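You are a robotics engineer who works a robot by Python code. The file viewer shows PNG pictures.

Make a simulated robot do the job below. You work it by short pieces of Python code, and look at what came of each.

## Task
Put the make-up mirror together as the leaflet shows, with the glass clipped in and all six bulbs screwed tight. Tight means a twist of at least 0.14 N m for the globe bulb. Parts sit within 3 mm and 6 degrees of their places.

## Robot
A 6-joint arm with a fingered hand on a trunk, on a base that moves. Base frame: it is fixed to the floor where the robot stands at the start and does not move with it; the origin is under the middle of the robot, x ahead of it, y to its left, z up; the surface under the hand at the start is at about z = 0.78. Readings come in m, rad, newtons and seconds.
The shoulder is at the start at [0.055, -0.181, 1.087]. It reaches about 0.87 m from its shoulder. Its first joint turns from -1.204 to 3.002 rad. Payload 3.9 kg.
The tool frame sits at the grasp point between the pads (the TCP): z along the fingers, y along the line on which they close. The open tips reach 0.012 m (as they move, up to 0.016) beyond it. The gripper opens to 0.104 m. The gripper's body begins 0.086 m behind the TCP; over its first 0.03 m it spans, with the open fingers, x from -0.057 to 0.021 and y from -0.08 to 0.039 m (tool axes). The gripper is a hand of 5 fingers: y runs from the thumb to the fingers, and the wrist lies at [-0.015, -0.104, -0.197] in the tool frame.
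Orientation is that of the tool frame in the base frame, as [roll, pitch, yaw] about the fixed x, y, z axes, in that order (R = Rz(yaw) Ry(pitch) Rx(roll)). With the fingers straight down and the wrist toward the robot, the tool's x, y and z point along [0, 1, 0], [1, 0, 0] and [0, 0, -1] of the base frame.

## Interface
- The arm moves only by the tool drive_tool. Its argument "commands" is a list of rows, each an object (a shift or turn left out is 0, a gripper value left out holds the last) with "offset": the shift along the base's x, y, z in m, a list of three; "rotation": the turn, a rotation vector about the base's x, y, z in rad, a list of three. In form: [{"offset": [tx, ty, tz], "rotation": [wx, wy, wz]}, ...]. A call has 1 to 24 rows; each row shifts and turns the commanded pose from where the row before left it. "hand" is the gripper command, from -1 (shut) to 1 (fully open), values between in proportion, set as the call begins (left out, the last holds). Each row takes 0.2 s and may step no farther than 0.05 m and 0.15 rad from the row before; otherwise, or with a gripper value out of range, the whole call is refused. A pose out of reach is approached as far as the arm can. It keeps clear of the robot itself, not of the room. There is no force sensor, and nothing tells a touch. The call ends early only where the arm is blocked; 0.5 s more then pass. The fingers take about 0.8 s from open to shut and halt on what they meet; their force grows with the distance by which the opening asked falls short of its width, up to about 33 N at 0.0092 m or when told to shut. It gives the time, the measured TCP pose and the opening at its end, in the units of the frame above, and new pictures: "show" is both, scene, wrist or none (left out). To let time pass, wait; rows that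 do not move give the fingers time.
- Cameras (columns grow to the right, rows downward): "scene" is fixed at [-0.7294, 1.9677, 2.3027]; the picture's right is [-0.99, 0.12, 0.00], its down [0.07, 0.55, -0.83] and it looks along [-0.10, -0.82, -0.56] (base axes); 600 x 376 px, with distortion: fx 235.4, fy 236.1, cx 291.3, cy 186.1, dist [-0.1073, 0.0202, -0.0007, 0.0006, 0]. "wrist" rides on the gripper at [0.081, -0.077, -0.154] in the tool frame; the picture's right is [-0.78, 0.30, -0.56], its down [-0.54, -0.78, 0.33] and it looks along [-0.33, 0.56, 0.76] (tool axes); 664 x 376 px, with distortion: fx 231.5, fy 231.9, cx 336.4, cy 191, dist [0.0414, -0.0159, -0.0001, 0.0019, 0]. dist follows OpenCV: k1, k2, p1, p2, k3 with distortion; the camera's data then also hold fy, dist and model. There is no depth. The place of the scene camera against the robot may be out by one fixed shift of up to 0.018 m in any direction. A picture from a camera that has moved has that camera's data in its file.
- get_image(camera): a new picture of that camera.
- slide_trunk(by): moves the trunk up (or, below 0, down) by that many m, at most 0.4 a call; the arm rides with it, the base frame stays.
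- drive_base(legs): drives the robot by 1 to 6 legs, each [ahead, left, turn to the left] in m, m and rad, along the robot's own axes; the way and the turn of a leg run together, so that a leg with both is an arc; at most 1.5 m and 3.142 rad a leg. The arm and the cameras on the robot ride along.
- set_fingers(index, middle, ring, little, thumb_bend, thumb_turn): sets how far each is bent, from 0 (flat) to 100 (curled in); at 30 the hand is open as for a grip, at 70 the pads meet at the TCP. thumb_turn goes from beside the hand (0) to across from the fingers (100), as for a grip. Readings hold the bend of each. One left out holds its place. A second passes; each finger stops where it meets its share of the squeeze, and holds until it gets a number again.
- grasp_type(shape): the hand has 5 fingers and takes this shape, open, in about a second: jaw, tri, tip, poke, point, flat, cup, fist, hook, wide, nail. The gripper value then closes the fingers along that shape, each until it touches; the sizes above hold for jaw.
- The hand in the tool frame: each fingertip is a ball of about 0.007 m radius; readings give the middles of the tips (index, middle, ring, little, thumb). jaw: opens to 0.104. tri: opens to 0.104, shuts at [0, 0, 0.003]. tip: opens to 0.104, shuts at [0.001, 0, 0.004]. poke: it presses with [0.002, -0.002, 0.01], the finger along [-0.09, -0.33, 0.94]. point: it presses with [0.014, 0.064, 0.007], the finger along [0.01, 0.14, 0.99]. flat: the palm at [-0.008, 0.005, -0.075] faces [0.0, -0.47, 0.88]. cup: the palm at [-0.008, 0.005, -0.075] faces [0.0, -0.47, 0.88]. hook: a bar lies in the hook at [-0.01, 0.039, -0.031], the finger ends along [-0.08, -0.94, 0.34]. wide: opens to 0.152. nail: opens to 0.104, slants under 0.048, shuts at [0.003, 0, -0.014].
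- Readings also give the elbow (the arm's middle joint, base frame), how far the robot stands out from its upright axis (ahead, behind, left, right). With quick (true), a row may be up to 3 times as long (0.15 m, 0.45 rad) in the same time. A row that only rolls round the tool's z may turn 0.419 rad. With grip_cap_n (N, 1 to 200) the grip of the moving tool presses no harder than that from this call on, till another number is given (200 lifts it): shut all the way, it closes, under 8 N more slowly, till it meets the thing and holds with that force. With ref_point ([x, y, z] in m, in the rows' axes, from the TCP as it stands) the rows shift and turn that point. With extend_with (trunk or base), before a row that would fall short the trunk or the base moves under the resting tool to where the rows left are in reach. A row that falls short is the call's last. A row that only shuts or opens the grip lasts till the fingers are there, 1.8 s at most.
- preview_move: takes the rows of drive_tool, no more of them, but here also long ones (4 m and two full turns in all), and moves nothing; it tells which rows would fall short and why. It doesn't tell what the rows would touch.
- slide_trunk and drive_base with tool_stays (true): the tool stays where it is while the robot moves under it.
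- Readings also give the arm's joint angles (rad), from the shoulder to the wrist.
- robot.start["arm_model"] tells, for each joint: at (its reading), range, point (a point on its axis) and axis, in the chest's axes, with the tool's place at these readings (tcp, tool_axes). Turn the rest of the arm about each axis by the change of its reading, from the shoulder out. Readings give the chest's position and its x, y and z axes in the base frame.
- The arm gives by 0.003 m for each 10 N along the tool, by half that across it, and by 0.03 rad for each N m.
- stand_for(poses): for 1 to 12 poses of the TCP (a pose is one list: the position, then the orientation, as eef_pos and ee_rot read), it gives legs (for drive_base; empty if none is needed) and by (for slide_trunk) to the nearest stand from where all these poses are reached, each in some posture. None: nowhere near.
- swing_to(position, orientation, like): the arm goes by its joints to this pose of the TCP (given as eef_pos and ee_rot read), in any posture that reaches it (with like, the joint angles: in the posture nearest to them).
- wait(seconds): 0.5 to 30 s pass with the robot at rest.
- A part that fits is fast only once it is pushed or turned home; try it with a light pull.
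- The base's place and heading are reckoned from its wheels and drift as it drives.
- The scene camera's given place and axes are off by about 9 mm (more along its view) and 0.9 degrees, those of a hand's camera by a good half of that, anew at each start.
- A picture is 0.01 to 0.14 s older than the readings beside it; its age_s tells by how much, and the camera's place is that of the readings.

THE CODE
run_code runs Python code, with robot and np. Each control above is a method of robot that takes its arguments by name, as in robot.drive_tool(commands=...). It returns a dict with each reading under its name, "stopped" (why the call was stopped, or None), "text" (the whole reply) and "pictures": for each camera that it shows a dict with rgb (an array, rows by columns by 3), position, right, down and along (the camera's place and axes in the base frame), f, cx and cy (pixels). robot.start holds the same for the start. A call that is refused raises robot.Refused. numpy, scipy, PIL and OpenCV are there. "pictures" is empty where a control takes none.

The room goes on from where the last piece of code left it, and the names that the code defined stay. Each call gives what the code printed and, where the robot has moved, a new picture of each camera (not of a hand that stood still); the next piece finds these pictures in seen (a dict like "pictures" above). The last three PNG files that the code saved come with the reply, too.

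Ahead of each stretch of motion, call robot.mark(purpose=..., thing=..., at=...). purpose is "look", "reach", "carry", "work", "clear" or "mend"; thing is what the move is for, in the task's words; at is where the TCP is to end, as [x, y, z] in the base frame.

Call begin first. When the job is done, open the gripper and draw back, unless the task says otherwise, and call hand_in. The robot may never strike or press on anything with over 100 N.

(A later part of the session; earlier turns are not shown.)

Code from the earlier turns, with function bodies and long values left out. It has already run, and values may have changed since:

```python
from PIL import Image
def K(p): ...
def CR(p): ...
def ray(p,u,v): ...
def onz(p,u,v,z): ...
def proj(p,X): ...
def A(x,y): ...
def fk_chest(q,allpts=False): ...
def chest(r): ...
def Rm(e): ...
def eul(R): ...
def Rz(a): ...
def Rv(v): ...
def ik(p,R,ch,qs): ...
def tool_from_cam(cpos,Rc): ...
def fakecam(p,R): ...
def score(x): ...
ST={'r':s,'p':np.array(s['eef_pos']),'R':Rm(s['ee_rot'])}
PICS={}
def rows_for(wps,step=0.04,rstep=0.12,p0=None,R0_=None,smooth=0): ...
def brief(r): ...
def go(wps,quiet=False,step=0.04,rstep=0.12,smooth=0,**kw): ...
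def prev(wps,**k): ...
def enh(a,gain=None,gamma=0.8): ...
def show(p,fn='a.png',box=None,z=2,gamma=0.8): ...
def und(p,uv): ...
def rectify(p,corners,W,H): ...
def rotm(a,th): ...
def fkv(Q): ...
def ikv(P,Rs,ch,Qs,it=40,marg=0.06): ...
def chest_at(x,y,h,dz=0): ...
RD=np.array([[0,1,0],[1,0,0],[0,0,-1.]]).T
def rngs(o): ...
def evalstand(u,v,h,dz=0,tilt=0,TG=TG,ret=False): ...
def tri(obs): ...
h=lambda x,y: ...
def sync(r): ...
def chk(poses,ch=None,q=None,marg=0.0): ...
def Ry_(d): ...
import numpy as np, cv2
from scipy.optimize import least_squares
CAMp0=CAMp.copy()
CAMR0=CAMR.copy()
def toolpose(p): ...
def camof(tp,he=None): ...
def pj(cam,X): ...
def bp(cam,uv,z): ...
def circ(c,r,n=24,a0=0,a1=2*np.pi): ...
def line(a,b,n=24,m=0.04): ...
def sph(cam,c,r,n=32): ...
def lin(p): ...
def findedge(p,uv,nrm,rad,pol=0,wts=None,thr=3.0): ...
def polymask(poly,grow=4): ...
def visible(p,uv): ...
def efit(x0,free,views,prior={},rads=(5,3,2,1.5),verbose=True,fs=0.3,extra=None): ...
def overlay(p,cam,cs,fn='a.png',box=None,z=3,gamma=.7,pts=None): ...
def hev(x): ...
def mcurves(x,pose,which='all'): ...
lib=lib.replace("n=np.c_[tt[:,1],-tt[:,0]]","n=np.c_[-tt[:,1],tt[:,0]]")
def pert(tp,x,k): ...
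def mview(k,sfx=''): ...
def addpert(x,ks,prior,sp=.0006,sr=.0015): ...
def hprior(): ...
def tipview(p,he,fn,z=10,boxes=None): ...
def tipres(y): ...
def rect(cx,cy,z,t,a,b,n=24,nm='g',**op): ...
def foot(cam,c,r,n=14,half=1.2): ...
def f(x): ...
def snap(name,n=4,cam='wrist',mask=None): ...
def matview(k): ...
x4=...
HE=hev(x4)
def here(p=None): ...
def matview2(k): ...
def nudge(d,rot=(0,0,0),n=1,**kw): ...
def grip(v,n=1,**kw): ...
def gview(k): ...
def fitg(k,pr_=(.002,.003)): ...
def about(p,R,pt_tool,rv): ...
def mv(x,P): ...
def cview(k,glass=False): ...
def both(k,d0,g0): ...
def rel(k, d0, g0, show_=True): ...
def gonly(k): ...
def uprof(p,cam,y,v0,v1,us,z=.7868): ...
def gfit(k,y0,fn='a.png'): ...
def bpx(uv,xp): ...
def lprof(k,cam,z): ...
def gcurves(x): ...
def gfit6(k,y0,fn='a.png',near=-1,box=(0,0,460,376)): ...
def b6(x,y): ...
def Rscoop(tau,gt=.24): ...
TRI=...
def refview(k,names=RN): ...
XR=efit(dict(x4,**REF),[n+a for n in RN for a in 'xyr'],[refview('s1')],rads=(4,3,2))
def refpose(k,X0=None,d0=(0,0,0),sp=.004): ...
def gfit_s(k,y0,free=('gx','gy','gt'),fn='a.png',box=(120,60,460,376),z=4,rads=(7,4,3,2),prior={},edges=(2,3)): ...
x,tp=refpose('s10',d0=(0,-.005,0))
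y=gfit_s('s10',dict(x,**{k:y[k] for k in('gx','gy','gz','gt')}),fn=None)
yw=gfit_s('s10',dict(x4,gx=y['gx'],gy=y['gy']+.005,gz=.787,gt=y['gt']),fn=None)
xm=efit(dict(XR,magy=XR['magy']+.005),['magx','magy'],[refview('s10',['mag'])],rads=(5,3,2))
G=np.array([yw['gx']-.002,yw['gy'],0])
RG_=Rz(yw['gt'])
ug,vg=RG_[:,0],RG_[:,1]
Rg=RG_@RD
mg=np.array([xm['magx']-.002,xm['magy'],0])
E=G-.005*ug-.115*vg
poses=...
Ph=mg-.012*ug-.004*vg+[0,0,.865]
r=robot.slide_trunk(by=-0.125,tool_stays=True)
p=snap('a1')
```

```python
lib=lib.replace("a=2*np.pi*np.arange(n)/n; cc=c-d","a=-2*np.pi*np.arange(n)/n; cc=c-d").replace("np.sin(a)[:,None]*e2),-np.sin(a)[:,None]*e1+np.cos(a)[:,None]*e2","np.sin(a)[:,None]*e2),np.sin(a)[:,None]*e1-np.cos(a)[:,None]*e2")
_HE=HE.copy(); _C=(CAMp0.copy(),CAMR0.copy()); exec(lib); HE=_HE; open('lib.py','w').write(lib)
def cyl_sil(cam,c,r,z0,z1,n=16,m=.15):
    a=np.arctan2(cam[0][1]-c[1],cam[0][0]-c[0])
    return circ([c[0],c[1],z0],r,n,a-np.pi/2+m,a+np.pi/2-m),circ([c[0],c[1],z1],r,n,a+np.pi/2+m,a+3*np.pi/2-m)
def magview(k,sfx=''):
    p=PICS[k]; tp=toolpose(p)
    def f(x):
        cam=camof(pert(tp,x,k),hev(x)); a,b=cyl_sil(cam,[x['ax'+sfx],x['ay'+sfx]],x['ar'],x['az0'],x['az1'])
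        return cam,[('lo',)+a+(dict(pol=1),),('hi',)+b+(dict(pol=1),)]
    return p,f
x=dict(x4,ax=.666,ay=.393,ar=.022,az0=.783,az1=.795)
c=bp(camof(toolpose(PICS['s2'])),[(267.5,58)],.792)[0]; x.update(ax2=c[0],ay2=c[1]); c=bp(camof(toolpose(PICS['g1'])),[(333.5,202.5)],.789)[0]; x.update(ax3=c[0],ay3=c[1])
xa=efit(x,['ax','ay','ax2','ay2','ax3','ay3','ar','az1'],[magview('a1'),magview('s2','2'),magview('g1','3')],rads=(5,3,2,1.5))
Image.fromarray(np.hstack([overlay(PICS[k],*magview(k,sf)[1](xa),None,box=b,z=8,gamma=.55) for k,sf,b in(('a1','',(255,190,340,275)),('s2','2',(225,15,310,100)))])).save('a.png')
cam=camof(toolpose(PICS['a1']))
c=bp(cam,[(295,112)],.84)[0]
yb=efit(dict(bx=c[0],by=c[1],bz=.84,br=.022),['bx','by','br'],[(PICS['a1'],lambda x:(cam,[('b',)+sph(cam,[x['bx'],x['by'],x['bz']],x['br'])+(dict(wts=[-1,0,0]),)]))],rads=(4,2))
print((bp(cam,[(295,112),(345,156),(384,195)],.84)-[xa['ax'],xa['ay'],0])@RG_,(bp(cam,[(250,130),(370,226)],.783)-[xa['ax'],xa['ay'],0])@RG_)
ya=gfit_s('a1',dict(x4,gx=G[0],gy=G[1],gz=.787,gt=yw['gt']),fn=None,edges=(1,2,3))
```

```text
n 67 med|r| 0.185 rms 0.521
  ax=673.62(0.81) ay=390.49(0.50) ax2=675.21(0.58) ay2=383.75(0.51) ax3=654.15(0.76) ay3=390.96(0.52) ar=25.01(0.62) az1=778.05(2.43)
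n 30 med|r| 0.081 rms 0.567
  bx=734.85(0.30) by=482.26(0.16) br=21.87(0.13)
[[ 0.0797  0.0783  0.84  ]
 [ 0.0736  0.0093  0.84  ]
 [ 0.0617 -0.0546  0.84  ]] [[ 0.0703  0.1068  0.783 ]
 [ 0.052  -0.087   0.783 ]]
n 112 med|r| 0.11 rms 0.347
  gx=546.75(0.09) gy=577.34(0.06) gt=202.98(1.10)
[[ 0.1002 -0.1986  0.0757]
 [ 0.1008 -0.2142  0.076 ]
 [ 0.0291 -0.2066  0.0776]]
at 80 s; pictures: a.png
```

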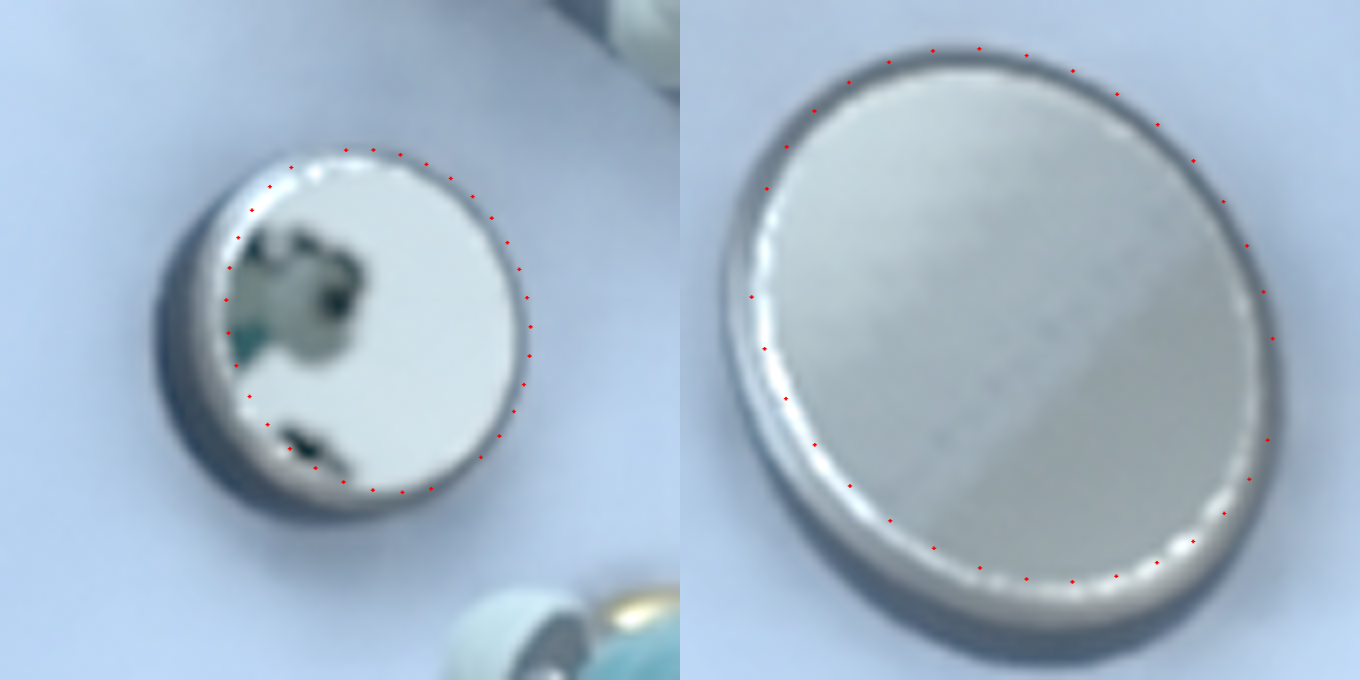

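```python
x=dict(x4,ar=.0225,az0=.783,az1=.793)
for k,sf,uv in(('a1','',(295,234)),('s2','2',(265.5,61)),('g1','3',(332,204))):
    c=bp(camof(toolpose(PICS[k])),[uv],.783+.002)[0]; x.update({'ax'+sf:c[0],'ay'+sf:c[1]})
def magview(k,sfx=''):
    p=PICS[k]; tp=toolpose(p)
    def f(x):
        cam=camof(pert(tp,x,k),hev(x)); a,b=cyl_sil(cam,[x['ax'+sfx],x['ay'+sfx]],x['ar'],x['az0'],x['az1'])
        return cam,[('lo',)+a+(dict(wts=[-1,0,1.5]),),('hi',)+b+(dict(wts=[-1,0,1.5]),)]
    return p,f
V=[magview('a1'),magview('s2','2'),magview('g1','3')]
xa=efit(x,['ax','ay','ax2','ay2','ax3','ay3'],V,rads=(3,2)); xa=efit(xa,['ax','ay','ax2','ay2','ax3','ay3','ar','az1'],V,rads=(2,1.5))
Image.fromarray(np.hstack([overlay(PICS[k],*magview(k,sf)[1](xa),None,box=b,z=6,gamma=.55) for k,sf,b in(('a1','',(255,190,340,275)),('s2','2',(225,15,310,100)))])).save('a.png')
```

```text
n 58 med|r| 0.332 rms 0.99
  ax=660.97(0.28) ay=396.26(0.51) ax2=672.88(0.22) ay2=389.05(0.25) ax3=651.37(0.48) ay3=391.63(0.94)
n 58 med|r| 0.112 rms 0.543
  ax=663.44(0.50) ay=395.82(0.32) ax2=675.86(0.48) ay2=384.76(0.55) ax3=653.83(0.57) ay3=391.16(0.41) ar=24.73(0.41) az1=779.07(1.84)
at 80 s; pictures: a.png
```

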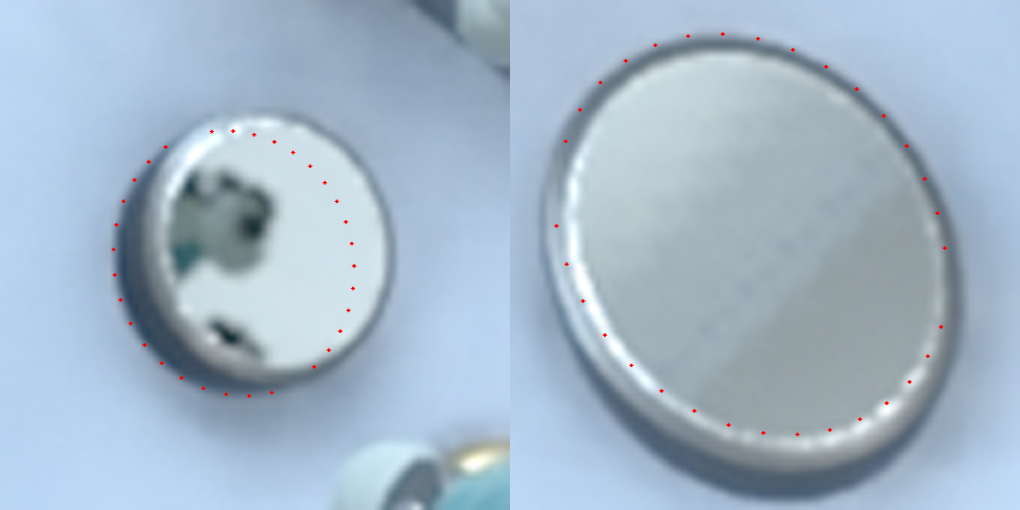

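```python
def px(o,z,pts,dx=0): return np.array([(o[0]+(a-dx+.5)/z-.5,o[1]+(b+.5)/z-.5) for a,b in pts])
D={'a1':(px((255,190),8,[(155,330),(185,440),(260,510),(330,522),(400,508),(180,240)]),px((255,190),8,[(350,150),(440,180),(505,250),(530,340),(505,430),(290,165)])),
   's2':(px((225,15),8,[(735,380),(790,530),(900,630),(1030,667),(1150,635),(1240,540)],680),px((225,15),8,[(740,210),(830,85),(960,45),(1110,90),(1230,210),(1280,360)],680))}
def res(v):
    o=[]
    for i,k in enumerate(D):
        cam=camof(toolpose(PICS[k]))
        for uv,z in zip(D[k],(.783,v[5])): o+=list(np.linalg.norm(bp(cam,uv,z)[:,:2]-v[2*i:2*i+2],axis=1)-v[4])
    return np.array(o)*1000
sol=least_squares(res,[.665,.395,.669,.39,.0225,.793]); print(sol.x,sol.fun.round(2))
MAG=sol.x[:2]; AR=sol.x[4]
```

```text
[0.6632 0.3955 0.6698 0.3911 0.0243 0.7961] [-0.02 -0.41 -0.27 -0.67  0.    0.58 -0.38 -0.61 -0.14  0.3  -0.27 -0.69  0.47  0.68  0.49  0.16 -0.31  0.14 -0.43 -0.17  0.31  0.5   0.49  0.23]
at 80 s; pictures: none, as the robot has not moved
```

```python
here(PICS['a1']); mg=np.r_[MAG,0]
r=go([(mg+[0,0,.83],Rg,.02),(mg+[0,0,.7975],Rg,.01)])
p=snap('a2'); print(r['fingertips'])
cam=camof(toolpose(p)); tp=toolpose(p); tips=tp[0]+np.array(r['fingertips'])@tp[1].T
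overlay(p,cam,[('m',)+circ(mg+[0,0,.783],AR,40),('m',)+circ(mg+[0,0,.796],AR,40)]+[('t',)+sph(cam,a,.007,20) for a in tips[[0,1,4]]],box=(260,130,420,310),z=6,gamma=.55)
```

```text
t 82.0 pos [0.6616, 0.3949, 0.7966] rot [-3.141, 0.002, 1.774] gap 0.054 q [0.578, 0.363, 0.0, 1.269, 0.443, -1.176, -0.206] stopped None
  err mm [-1.5757 -0.5899 -0.9   ] rad [-0.0021  0.0002  0.0002]
a2 5 tcp [0.6612 0.3963 0.7971] err mm [-1.9355  0.8337 -0.4172] rot err [0.0011 0.0012 0.0001]
[[0.0074, 0.0351, 0.004], [-0.0082, 0.0358, 0.0036], [-0.0246, -0.0073, -0.0549], [-0.0362, -0.0078, -0.0618], [-0.0008, -0.036, 0.0021]]
at 82 s; pictures: scene, wrist, a.png
```

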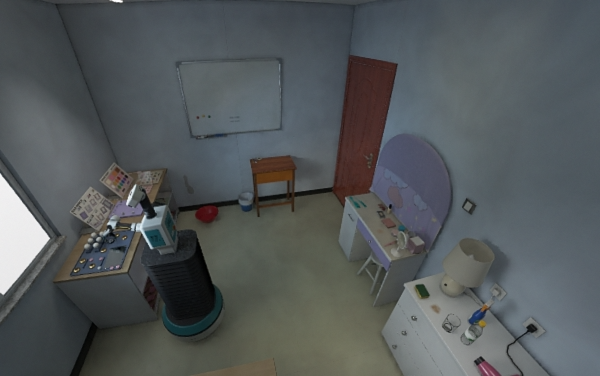

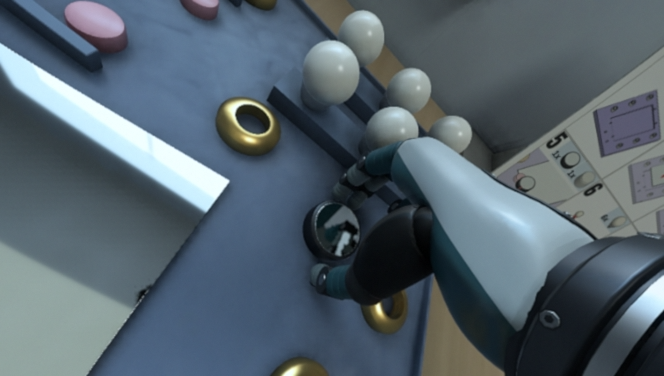

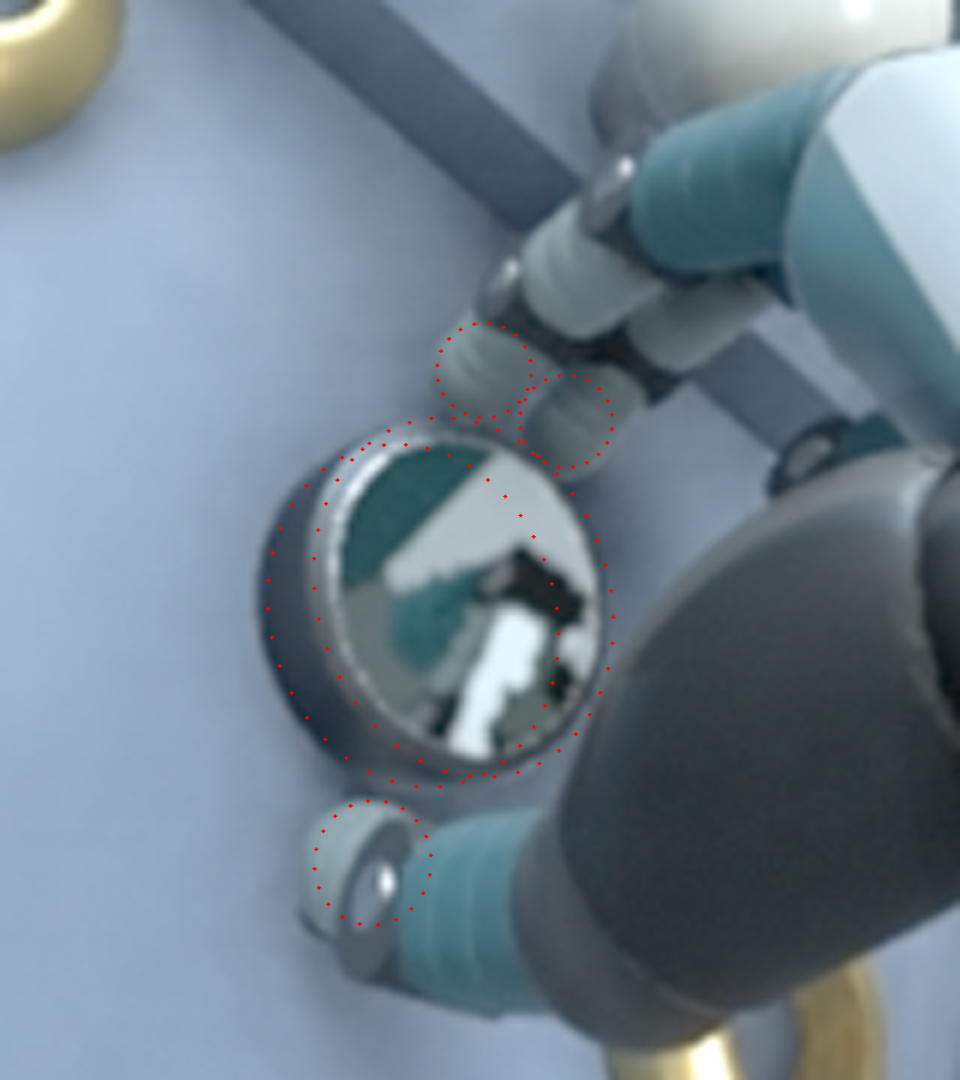

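```python
import inspect
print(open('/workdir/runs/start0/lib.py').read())
pw=robot.get_image(camera='wrist'); ps=robot.get_image(camera='scene')
print(pw['text'][:1500])
from PIL import Image
Image.fromarray(pw['pictures']['wrist']['rgb']).resize((1328,752),Image.LANCZOS).save('w.png')
Image.fromarray(ps['pictures']['scene']['rgb']).resize((1200,752),Image.LANCZOS).save('s.png')
```

```text

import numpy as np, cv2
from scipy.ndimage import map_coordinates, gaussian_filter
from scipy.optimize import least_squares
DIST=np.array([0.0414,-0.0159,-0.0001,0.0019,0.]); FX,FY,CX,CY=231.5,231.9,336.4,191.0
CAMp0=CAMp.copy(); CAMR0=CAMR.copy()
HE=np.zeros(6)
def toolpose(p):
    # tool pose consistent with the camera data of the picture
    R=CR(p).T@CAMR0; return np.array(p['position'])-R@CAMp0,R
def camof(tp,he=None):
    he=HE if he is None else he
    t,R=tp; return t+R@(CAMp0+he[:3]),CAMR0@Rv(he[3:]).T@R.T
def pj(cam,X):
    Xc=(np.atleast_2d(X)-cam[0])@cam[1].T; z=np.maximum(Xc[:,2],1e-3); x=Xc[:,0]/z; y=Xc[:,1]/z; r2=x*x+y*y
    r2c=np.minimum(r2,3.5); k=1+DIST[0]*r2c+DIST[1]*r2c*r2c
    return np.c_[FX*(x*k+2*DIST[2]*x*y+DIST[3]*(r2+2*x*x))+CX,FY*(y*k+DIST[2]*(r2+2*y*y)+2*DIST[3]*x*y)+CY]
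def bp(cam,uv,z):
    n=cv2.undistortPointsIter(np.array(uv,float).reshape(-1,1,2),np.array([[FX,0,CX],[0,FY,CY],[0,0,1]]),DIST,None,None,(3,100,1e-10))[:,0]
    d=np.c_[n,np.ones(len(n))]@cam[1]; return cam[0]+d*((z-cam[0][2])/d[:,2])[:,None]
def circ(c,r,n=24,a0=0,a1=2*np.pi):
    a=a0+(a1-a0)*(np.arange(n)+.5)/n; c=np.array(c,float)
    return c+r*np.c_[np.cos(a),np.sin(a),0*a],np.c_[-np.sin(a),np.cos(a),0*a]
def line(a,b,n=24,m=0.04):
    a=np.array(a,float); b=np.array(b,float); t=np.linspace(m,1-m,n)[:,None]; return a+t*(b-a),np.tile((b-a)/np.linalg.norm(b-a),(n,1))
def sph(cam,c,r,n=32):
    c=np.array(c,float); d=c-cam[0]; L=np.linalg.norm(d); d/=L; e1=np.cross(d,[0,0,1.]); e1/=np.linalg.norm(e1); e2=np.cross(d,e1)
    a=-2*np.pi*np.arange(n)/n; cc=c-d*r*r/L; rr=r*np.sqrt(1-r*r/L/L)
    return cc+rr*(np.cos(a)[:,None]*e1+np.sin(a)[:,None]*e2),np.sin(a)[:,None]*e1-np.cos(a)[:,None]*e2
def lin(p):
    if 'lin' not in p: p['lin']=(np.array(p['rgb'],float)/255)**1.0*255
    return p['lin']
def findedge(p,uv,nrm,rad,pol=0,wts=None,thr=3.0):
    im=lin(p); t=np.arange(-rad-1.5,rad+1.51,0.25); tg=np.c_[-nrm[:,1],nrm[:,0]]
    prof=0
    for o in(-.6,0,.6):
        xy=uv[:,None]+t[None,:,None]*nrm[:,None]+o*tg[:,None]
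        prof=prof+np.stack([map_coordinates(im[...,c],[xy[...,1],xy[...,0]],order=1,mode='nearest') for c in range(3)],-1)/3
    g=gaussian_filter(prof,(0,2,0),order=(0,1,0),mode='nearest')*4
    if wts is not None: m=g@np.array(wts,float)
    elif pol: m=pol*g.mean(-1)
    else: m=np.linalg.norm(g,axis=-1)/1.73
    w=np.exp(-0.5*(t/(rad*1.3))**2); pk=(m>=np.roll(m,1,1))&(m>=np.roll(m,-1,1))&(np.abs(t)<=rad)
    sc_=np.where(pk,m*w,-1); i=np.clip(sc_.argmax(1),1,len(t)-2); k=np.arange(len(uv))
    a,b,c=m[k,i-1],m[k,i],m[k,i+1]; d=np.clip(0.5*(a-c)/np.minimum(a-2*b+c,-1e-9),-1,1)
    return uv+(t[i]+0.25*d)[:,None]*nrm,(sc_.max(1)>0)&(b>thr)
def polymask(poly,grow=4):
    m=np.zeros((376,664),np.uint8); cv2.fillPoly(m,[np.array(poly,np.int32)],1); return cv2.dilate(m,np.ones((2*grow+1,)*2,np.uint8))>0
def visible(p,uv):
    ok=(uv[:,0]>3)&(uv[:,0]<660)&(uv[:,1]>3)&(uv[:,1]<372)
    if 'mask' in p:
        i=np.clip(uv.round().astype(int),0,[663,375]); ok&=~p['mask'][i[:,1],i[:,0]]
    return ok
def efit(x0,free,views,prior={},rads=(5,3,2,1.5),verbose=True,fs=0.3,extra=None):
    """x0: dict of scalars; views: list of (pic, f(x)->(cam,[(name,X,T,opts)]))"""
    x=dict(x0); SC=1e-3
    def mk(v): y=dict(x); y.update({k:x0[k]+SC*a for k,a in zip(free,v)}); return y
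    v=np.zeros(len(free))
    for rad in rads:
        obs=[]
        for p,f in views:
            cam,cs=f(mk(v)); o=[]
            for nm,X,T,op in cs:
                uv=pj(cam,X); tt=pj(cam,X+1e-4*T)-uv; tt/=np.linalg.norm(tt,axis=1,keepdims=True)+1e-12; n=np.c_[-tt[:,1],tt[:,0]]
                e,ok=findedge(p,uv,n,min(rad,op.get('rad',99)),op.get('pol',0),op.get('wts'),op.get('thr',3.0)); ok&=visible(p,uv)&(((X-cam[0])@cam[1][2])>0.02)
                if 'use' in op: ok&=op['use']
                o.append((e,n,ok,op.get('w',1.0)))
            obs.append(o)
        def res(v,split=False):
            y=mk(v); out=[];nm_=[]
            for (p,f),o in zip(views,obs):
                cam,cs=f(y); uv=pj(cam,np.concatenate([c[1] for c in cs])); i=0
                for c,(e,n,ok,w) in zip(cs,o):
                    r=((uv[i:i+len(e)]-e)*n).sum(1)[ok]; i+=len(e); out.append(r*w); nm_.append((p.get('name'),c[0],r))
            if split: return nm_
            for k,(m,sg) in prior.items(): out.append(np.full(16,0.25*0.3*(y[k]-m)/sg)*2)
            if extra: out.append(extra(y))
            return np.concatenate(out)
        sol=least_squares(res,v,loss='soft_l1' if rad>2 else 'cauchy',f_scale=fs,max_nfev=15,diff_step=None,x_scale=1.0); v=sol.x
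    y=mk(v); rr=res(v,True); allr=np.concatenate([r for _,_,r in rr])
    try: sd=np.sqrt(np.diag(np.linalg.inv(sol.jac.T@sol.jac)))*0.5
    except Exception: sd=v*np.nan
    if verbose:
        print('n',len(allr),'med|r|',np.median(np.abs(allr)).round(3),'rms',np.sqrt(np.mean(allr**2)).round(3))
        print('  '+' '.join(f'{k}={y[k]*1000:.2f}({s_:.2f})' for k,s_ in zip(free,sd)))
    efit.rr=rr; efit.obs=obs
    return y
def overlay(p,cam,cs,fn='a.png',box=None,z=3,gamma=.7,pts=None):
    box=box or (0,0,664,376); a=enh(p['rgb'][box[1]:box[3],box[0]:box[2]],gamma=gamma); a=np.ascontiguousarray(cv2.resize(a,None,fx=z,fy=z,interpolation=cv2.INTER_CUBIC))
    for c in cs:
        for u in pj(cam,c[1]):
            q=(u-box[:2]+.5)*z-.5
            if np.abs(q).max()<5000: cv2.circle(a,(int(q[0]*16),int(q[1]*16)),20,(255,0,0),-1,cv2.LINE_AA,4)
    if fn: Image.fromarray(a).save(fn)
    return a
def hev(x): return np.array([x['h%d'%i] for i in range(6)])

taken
at 82 s; pictures: w.png, s.png
```

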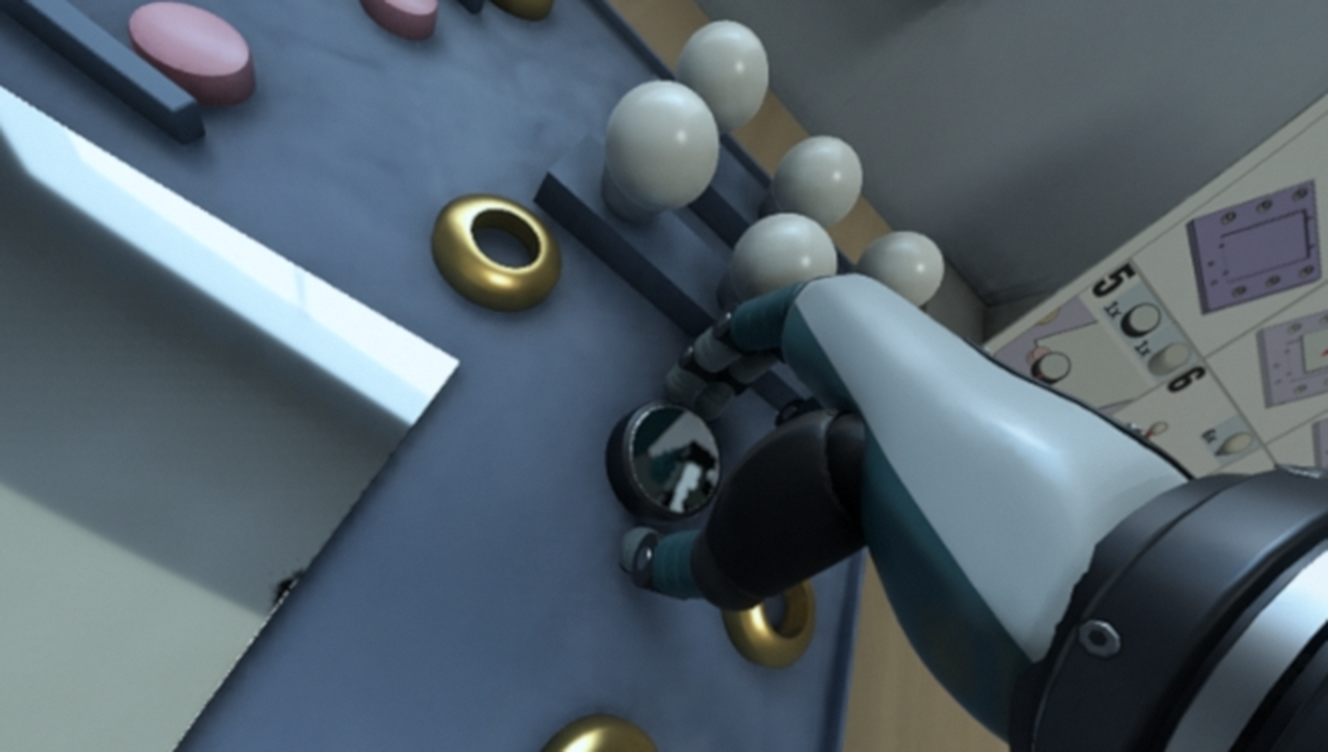

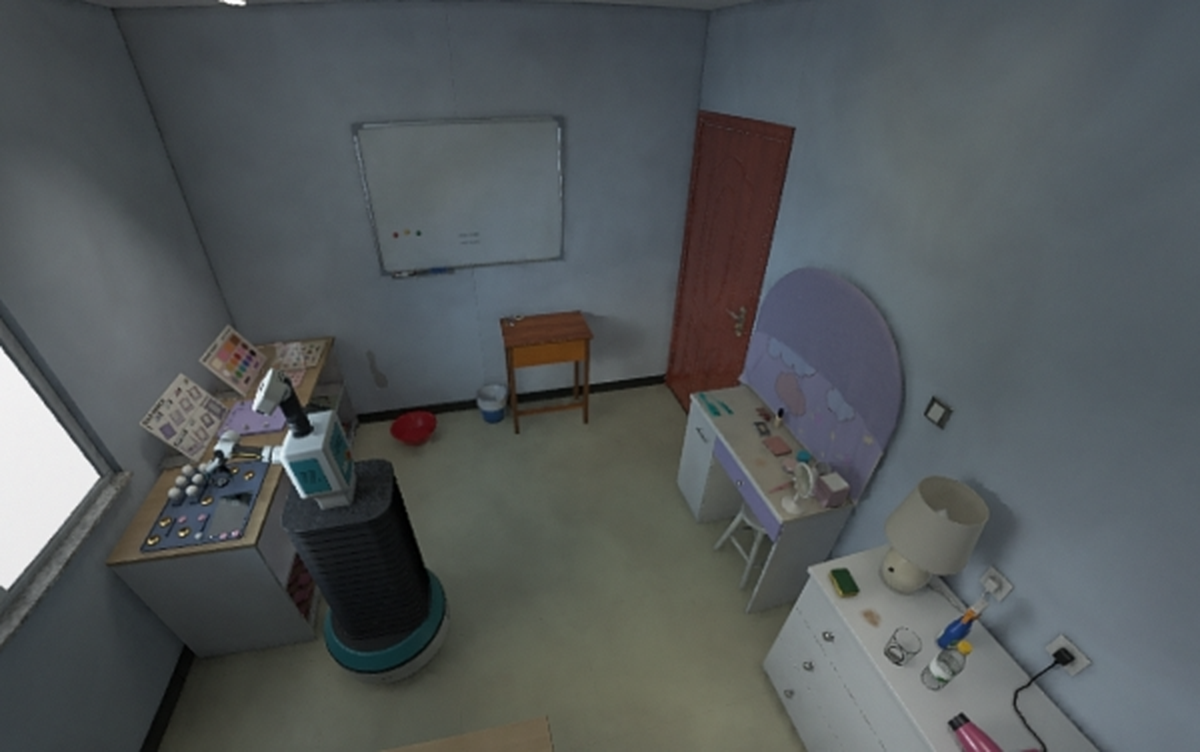

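```python
for k in ['mat1','g1','a1']:
    Image.fromarray(enh(PICS[k]['rgb'],gamma=.75)).resize((1328,752),Image.LANCZOS).save(k+'.png')
```

```text
at 82 s; pictures: mat1.png, g1.png, a1.png
```

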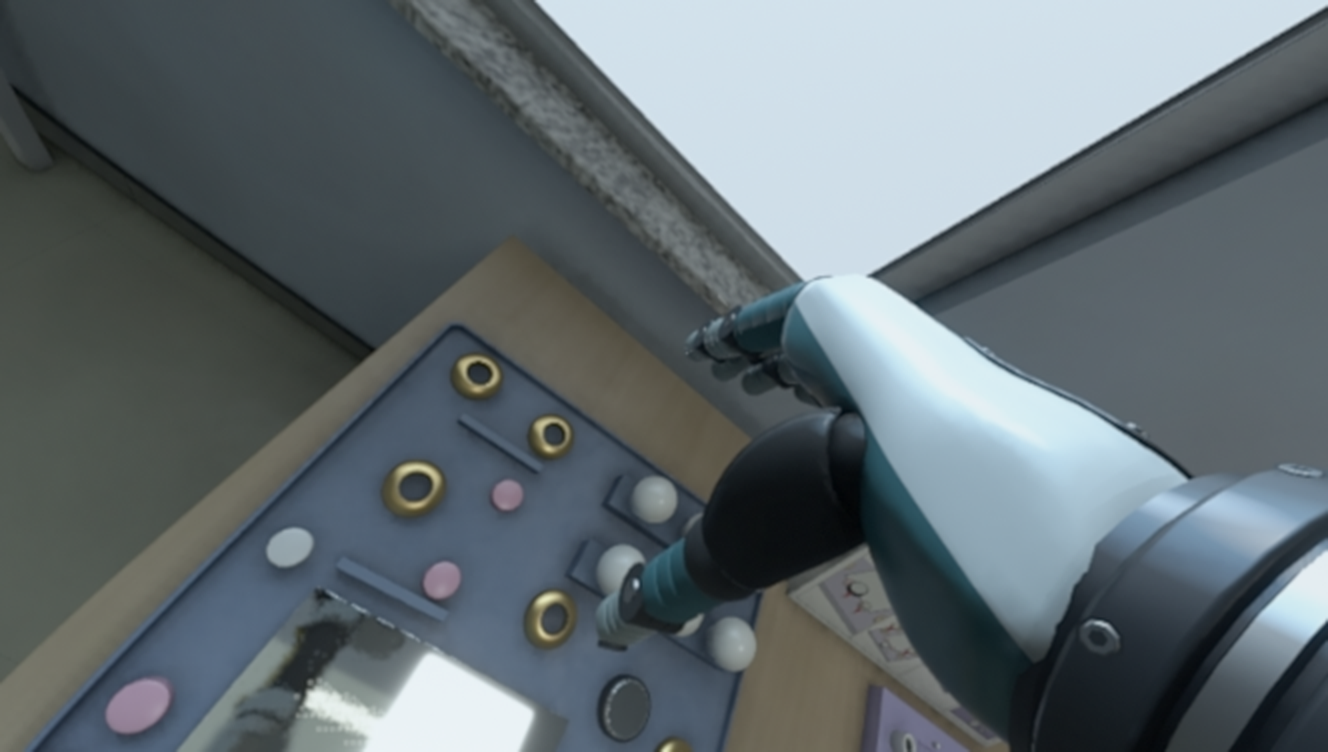

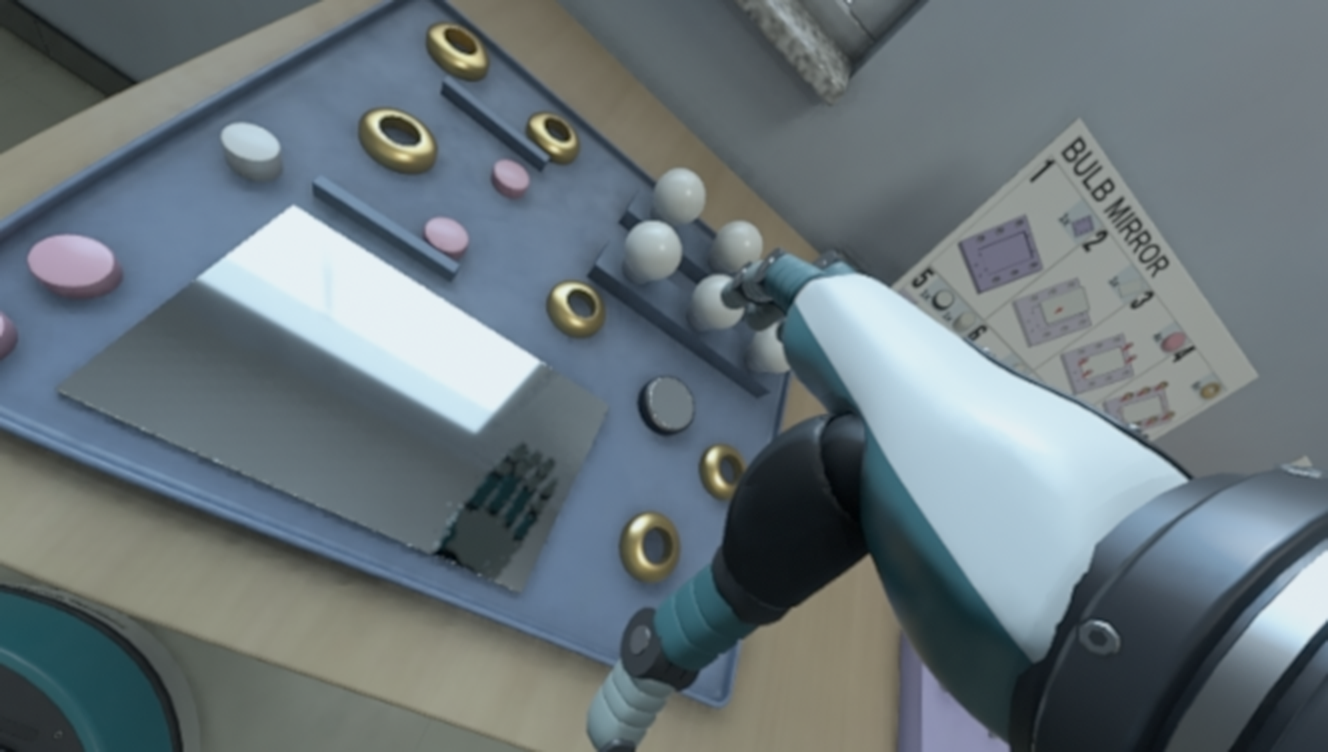

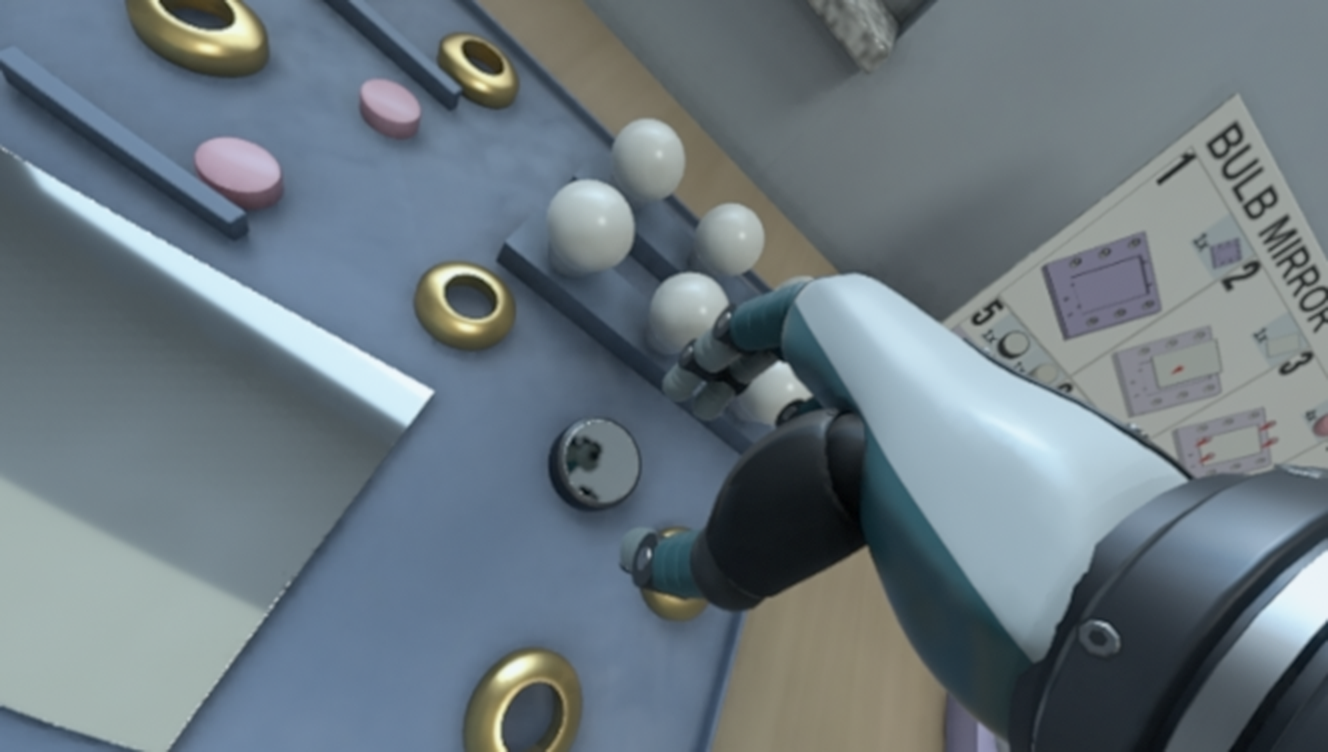

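```python
robot.mark(purpose='mend',thing='magnifier (as a prop to raise the glass)',at=[0.6632,0.3955,0.796])
r=nudge([0.0005,-0.0003,-0.0013])
r=grip(-1,n=3)
p=snap('a3'); show(p,'a.png',box=(240,130,440,330),z=5,gamma=.55)
print(r['text'])
```

```text
t 82.5 pos [0.6626, 0.393, 0.7962] rot [-3.141, 0.002, 1.774] gap 0.054 q [0.581, 0.363, 0.0, 1.257, 0.445, -1.169, -0.211] stopped None
t 84.1 pos [0.6627, 0.3931, 0.7961] rot [-3.141, 0.003, 1.774] gap 0.0357 q [0.581, 0.363, 0.0, 1.258, 0.445, -1.169, -0.211] stopped None
  tips [[0.0085, 0.0271, 0.0042], [-0.0082, 0.0264, 0.0041], [-0.0251, -0.0057, -0.0627], [-0.0355, -0.0067, -0.0688], [0.0006, -0.029, 0.0029]] [54.0, 55.0, 100.0, 100.0, 55.0, 100.0]
a3 5 tcp [0.6626 0.396  0.7951] err mm [-1.1136  0.8047 -1.1107] rot err [ 0.0014  0.002  -0.0008]
time: 84.1
eef_pos: [0.6627, 0.3931, 0.7961]
ee_rot: [-3.141, 0.003, 1.774]
finger_gap: 0.0357
shape: tri
bend: [54.0, 55.0, 100.0, 100.0, 55.0, 100.0]
fingertips: [[0.0085, 0.0271, 0.0042], [-0.0082, 0.0264, 0.0041], [-0.0251, -0.0057, -0.0627], [-0.0355, -0.0067, -0.0688], [0.0006, -0.029, 0.0029]]
joint angles: [0.581, 0.363, 0.0, 1.258, 0.445, -1.169, -0.211]
elbow: [0.2596, 0.4311, 0.9632]
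joints allow a turn about the tool's z of: [1.92, -0.873]
trunk travel left (down, up): [-0.319, 0.138]
robot x, y, heading: [0.0219, 0.7048, 0.121]
stands out: [0.668, 0.291, 0.284, 0.446]
chest position: [0.0055, 0.6994, 1.2154]
chest axes: [[0.9917, 0.1169, -0.0533], [-0.117, 0.9931, 0.003], [0.0533, 0.0032, 0.9986]]
at 84 s; pictures: scene, wrist, a.png
```

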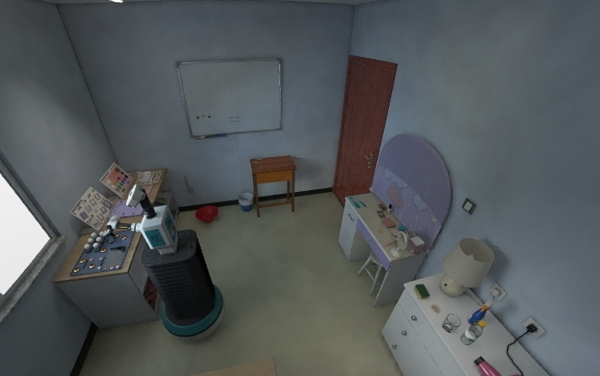

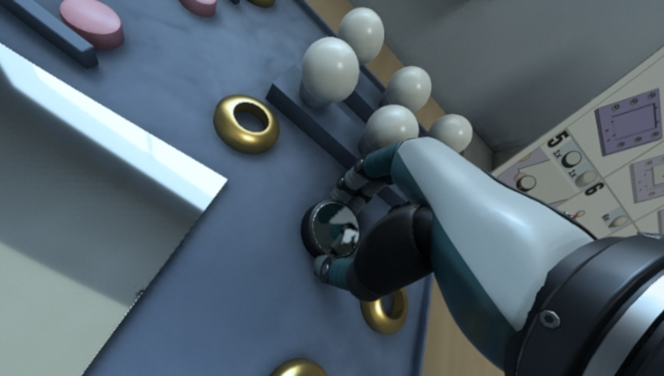

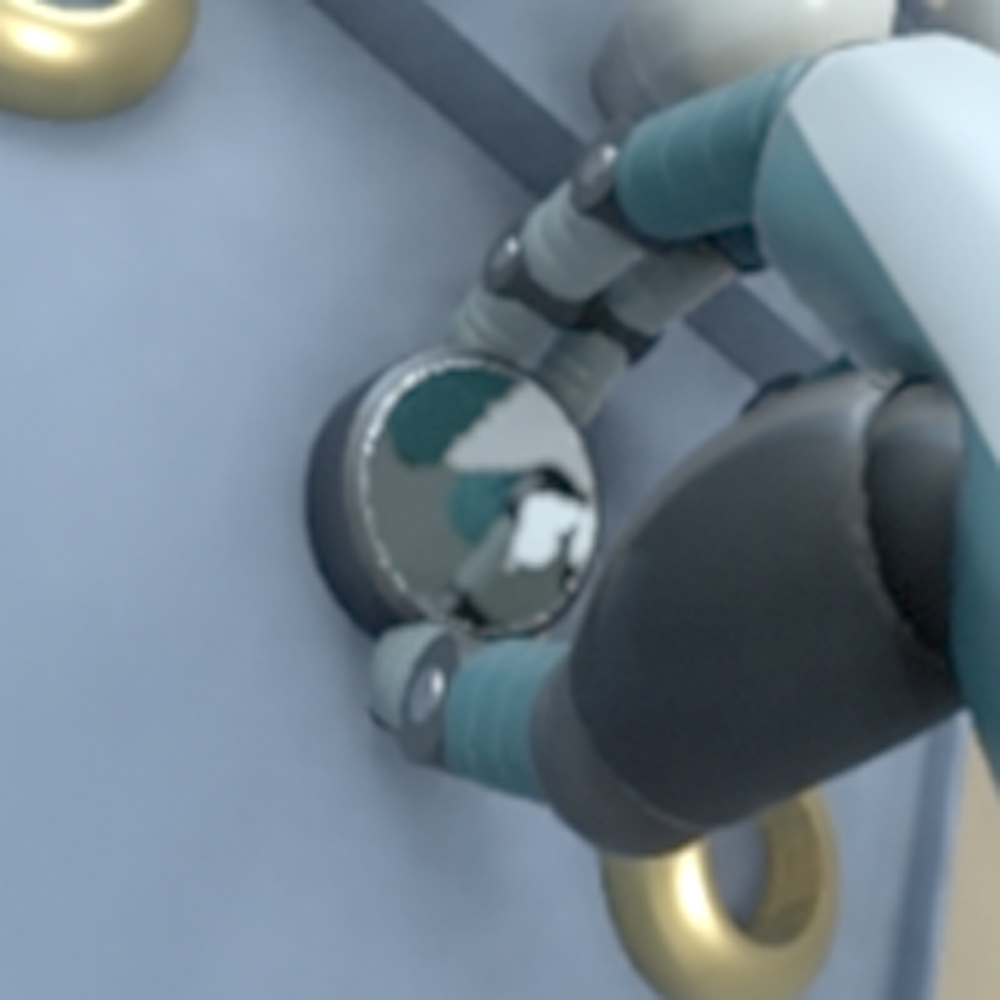

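```python
def magc(x,cam):
    c=[x['ax'],x['ay']]
    return [('ft',)+foot(cam,c+[0.783],x['ar'],18,1.0)+(dict(),),('top',)+circ(c+[x['az']],x['at'],32)+(dict(w=.7),)]
p=PICS['a3']; cam=camof(toolpose(p))
ym=efit(dict(ax=.6626,ay=.3955,az=.797,ar=.024,at=.0205),['ax','ay','az','at'],[(p,lambda x:(cam,magc(x,cam)))],rads=(3,2,1.5))
overlay(p,cam,magc(ym,cam),'a.png',box=(280,180,380,280),z=9,gamma=.55)
tp=toolpose(p); MB=tp[1].T@(np.array([ym['ax'],ym['ay'],0.783])-tp[0]); print('magnifier base centre in tool',MB)
yb=gfit_s('a3',ya,free=('gx','gy','gt'),fn='b.png',box=(0,20,400,376),z=3)
```

```text
n 46 med|r| 0.156 rms 0.448
  ax=660.52(0.16) ay=398.10(0.21) az=799.58(0.37) at=21.03(0.20)
magnifier base centre in tool [ 0.0025 -0.0016  0.0121]
n 81 med|r| 0.097 rms 0.209
  gx=545.55(0.08) gy=578.63(0.05) gt=204.84(1.20)
[[ 0.1045 -0.1942  0.0039]
 [ 0.1038 -0.2109  0.0039]
 [ 0.0484 -0.2019  0.0052]]
at 84 s; pictures: a.png, b.png
```

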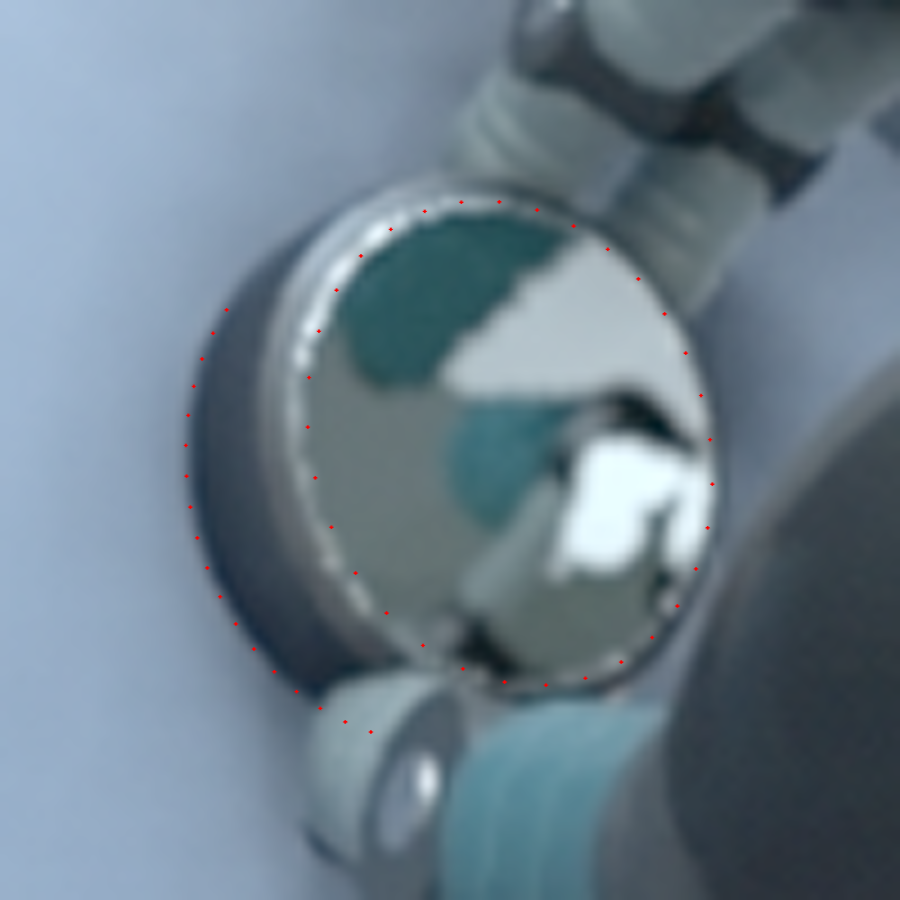

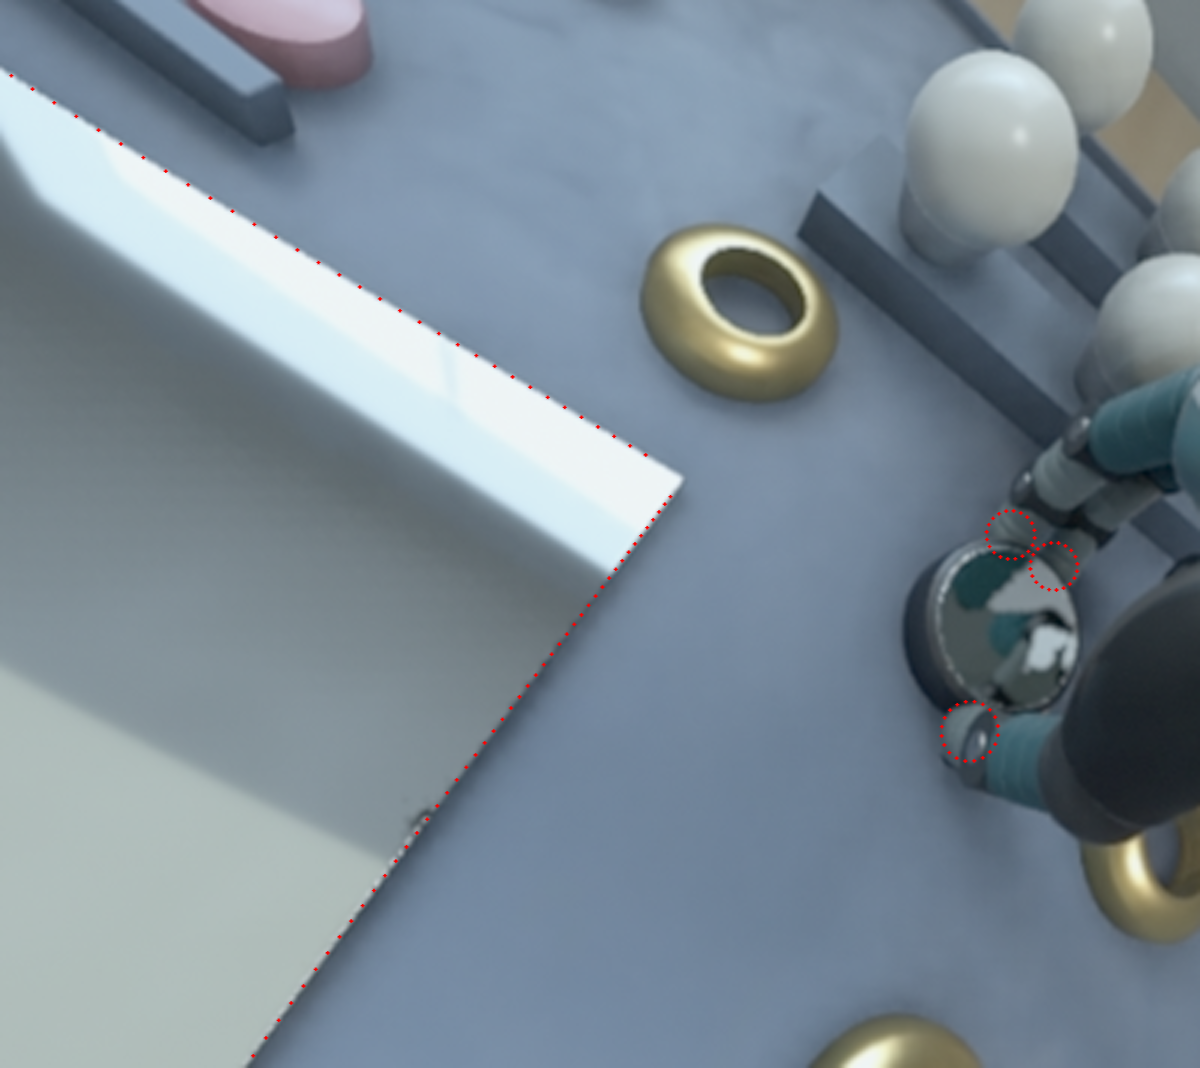

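```python
G=np.array([yb['gx'],yb['gy'],0]); RG_=Rz(yb['gt']); ug,vg=RG_[:,0],RG_[:,1]
E=G-0.1148*vg-0.004*ug
tp3=toolpose(PICS['a3']); off=ST['p']-tp3[0]
Rg=ST['R'].copy()
Pc=E-0.024*vg+[0,0,0.783]-Rg@MB   # TCP at contact, magnifier on mat
print(Pc,off)
robot.mark(purpose='mend',thing='magnifier against the edge of the glass',at=(Pc+[0,0,.001]).round(4).tolist())
p0=ST['p'].copy(); p1=Pc+off-0.005*vg+[0,0,.003]
r=go([(p0+[0,0,.007]+0.1*(p1-p0),Rg),(p0+[0,0,.009]+0.8*(p1-p0),Rg),(p1,Rg,0.012)])
p=snap('a4')
yb=gfit_s('a4',yb,free=('gx','gy','gt'),fn='b.png',box=(130,60,460,376),z=3)
print('tcp-Pc in glass axes',(toolpose(p)[0]-Pc)@RG_*1000)
```

```text
[0.5719 0.4398 0.7951] [ 0.0011 -0.0008  0.0011]
t 85.5 pos [0.5734, 0.4335, 0.7998] rot [3.137, 0.003, 1.771] gap 0.0355 q [0.26, 0.363, 0.0, 1.737, 0.386, -1.283, -0.024] stopped None
  err mm [-0.6194 -0.6279  0.593 ] rad [-0.002  -0.0051 -0.0028]
a4 5 tcp [0.5732 0.4344 0.7988] err mm [-0.8311  0.3084 -0.3627] rot err [ 0.0004 -0.0023 -0.003 ]
n 102 med|r| 0.064 rms 0.309
  gx=546.42(0.09) gy=577.84(0.08) gt=201.58(1.41)
[[ 0.0255 -0.1386  0.0076]
 [ 0.0243 -0.1545  0.0082]
 [-0.0305 -0.1459  0.0086]]
tcp-Pc in glass axes [ 0.1756 -5.5434  3.748 ]
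at 86 s; pictures: scene, wrist, b.png
```

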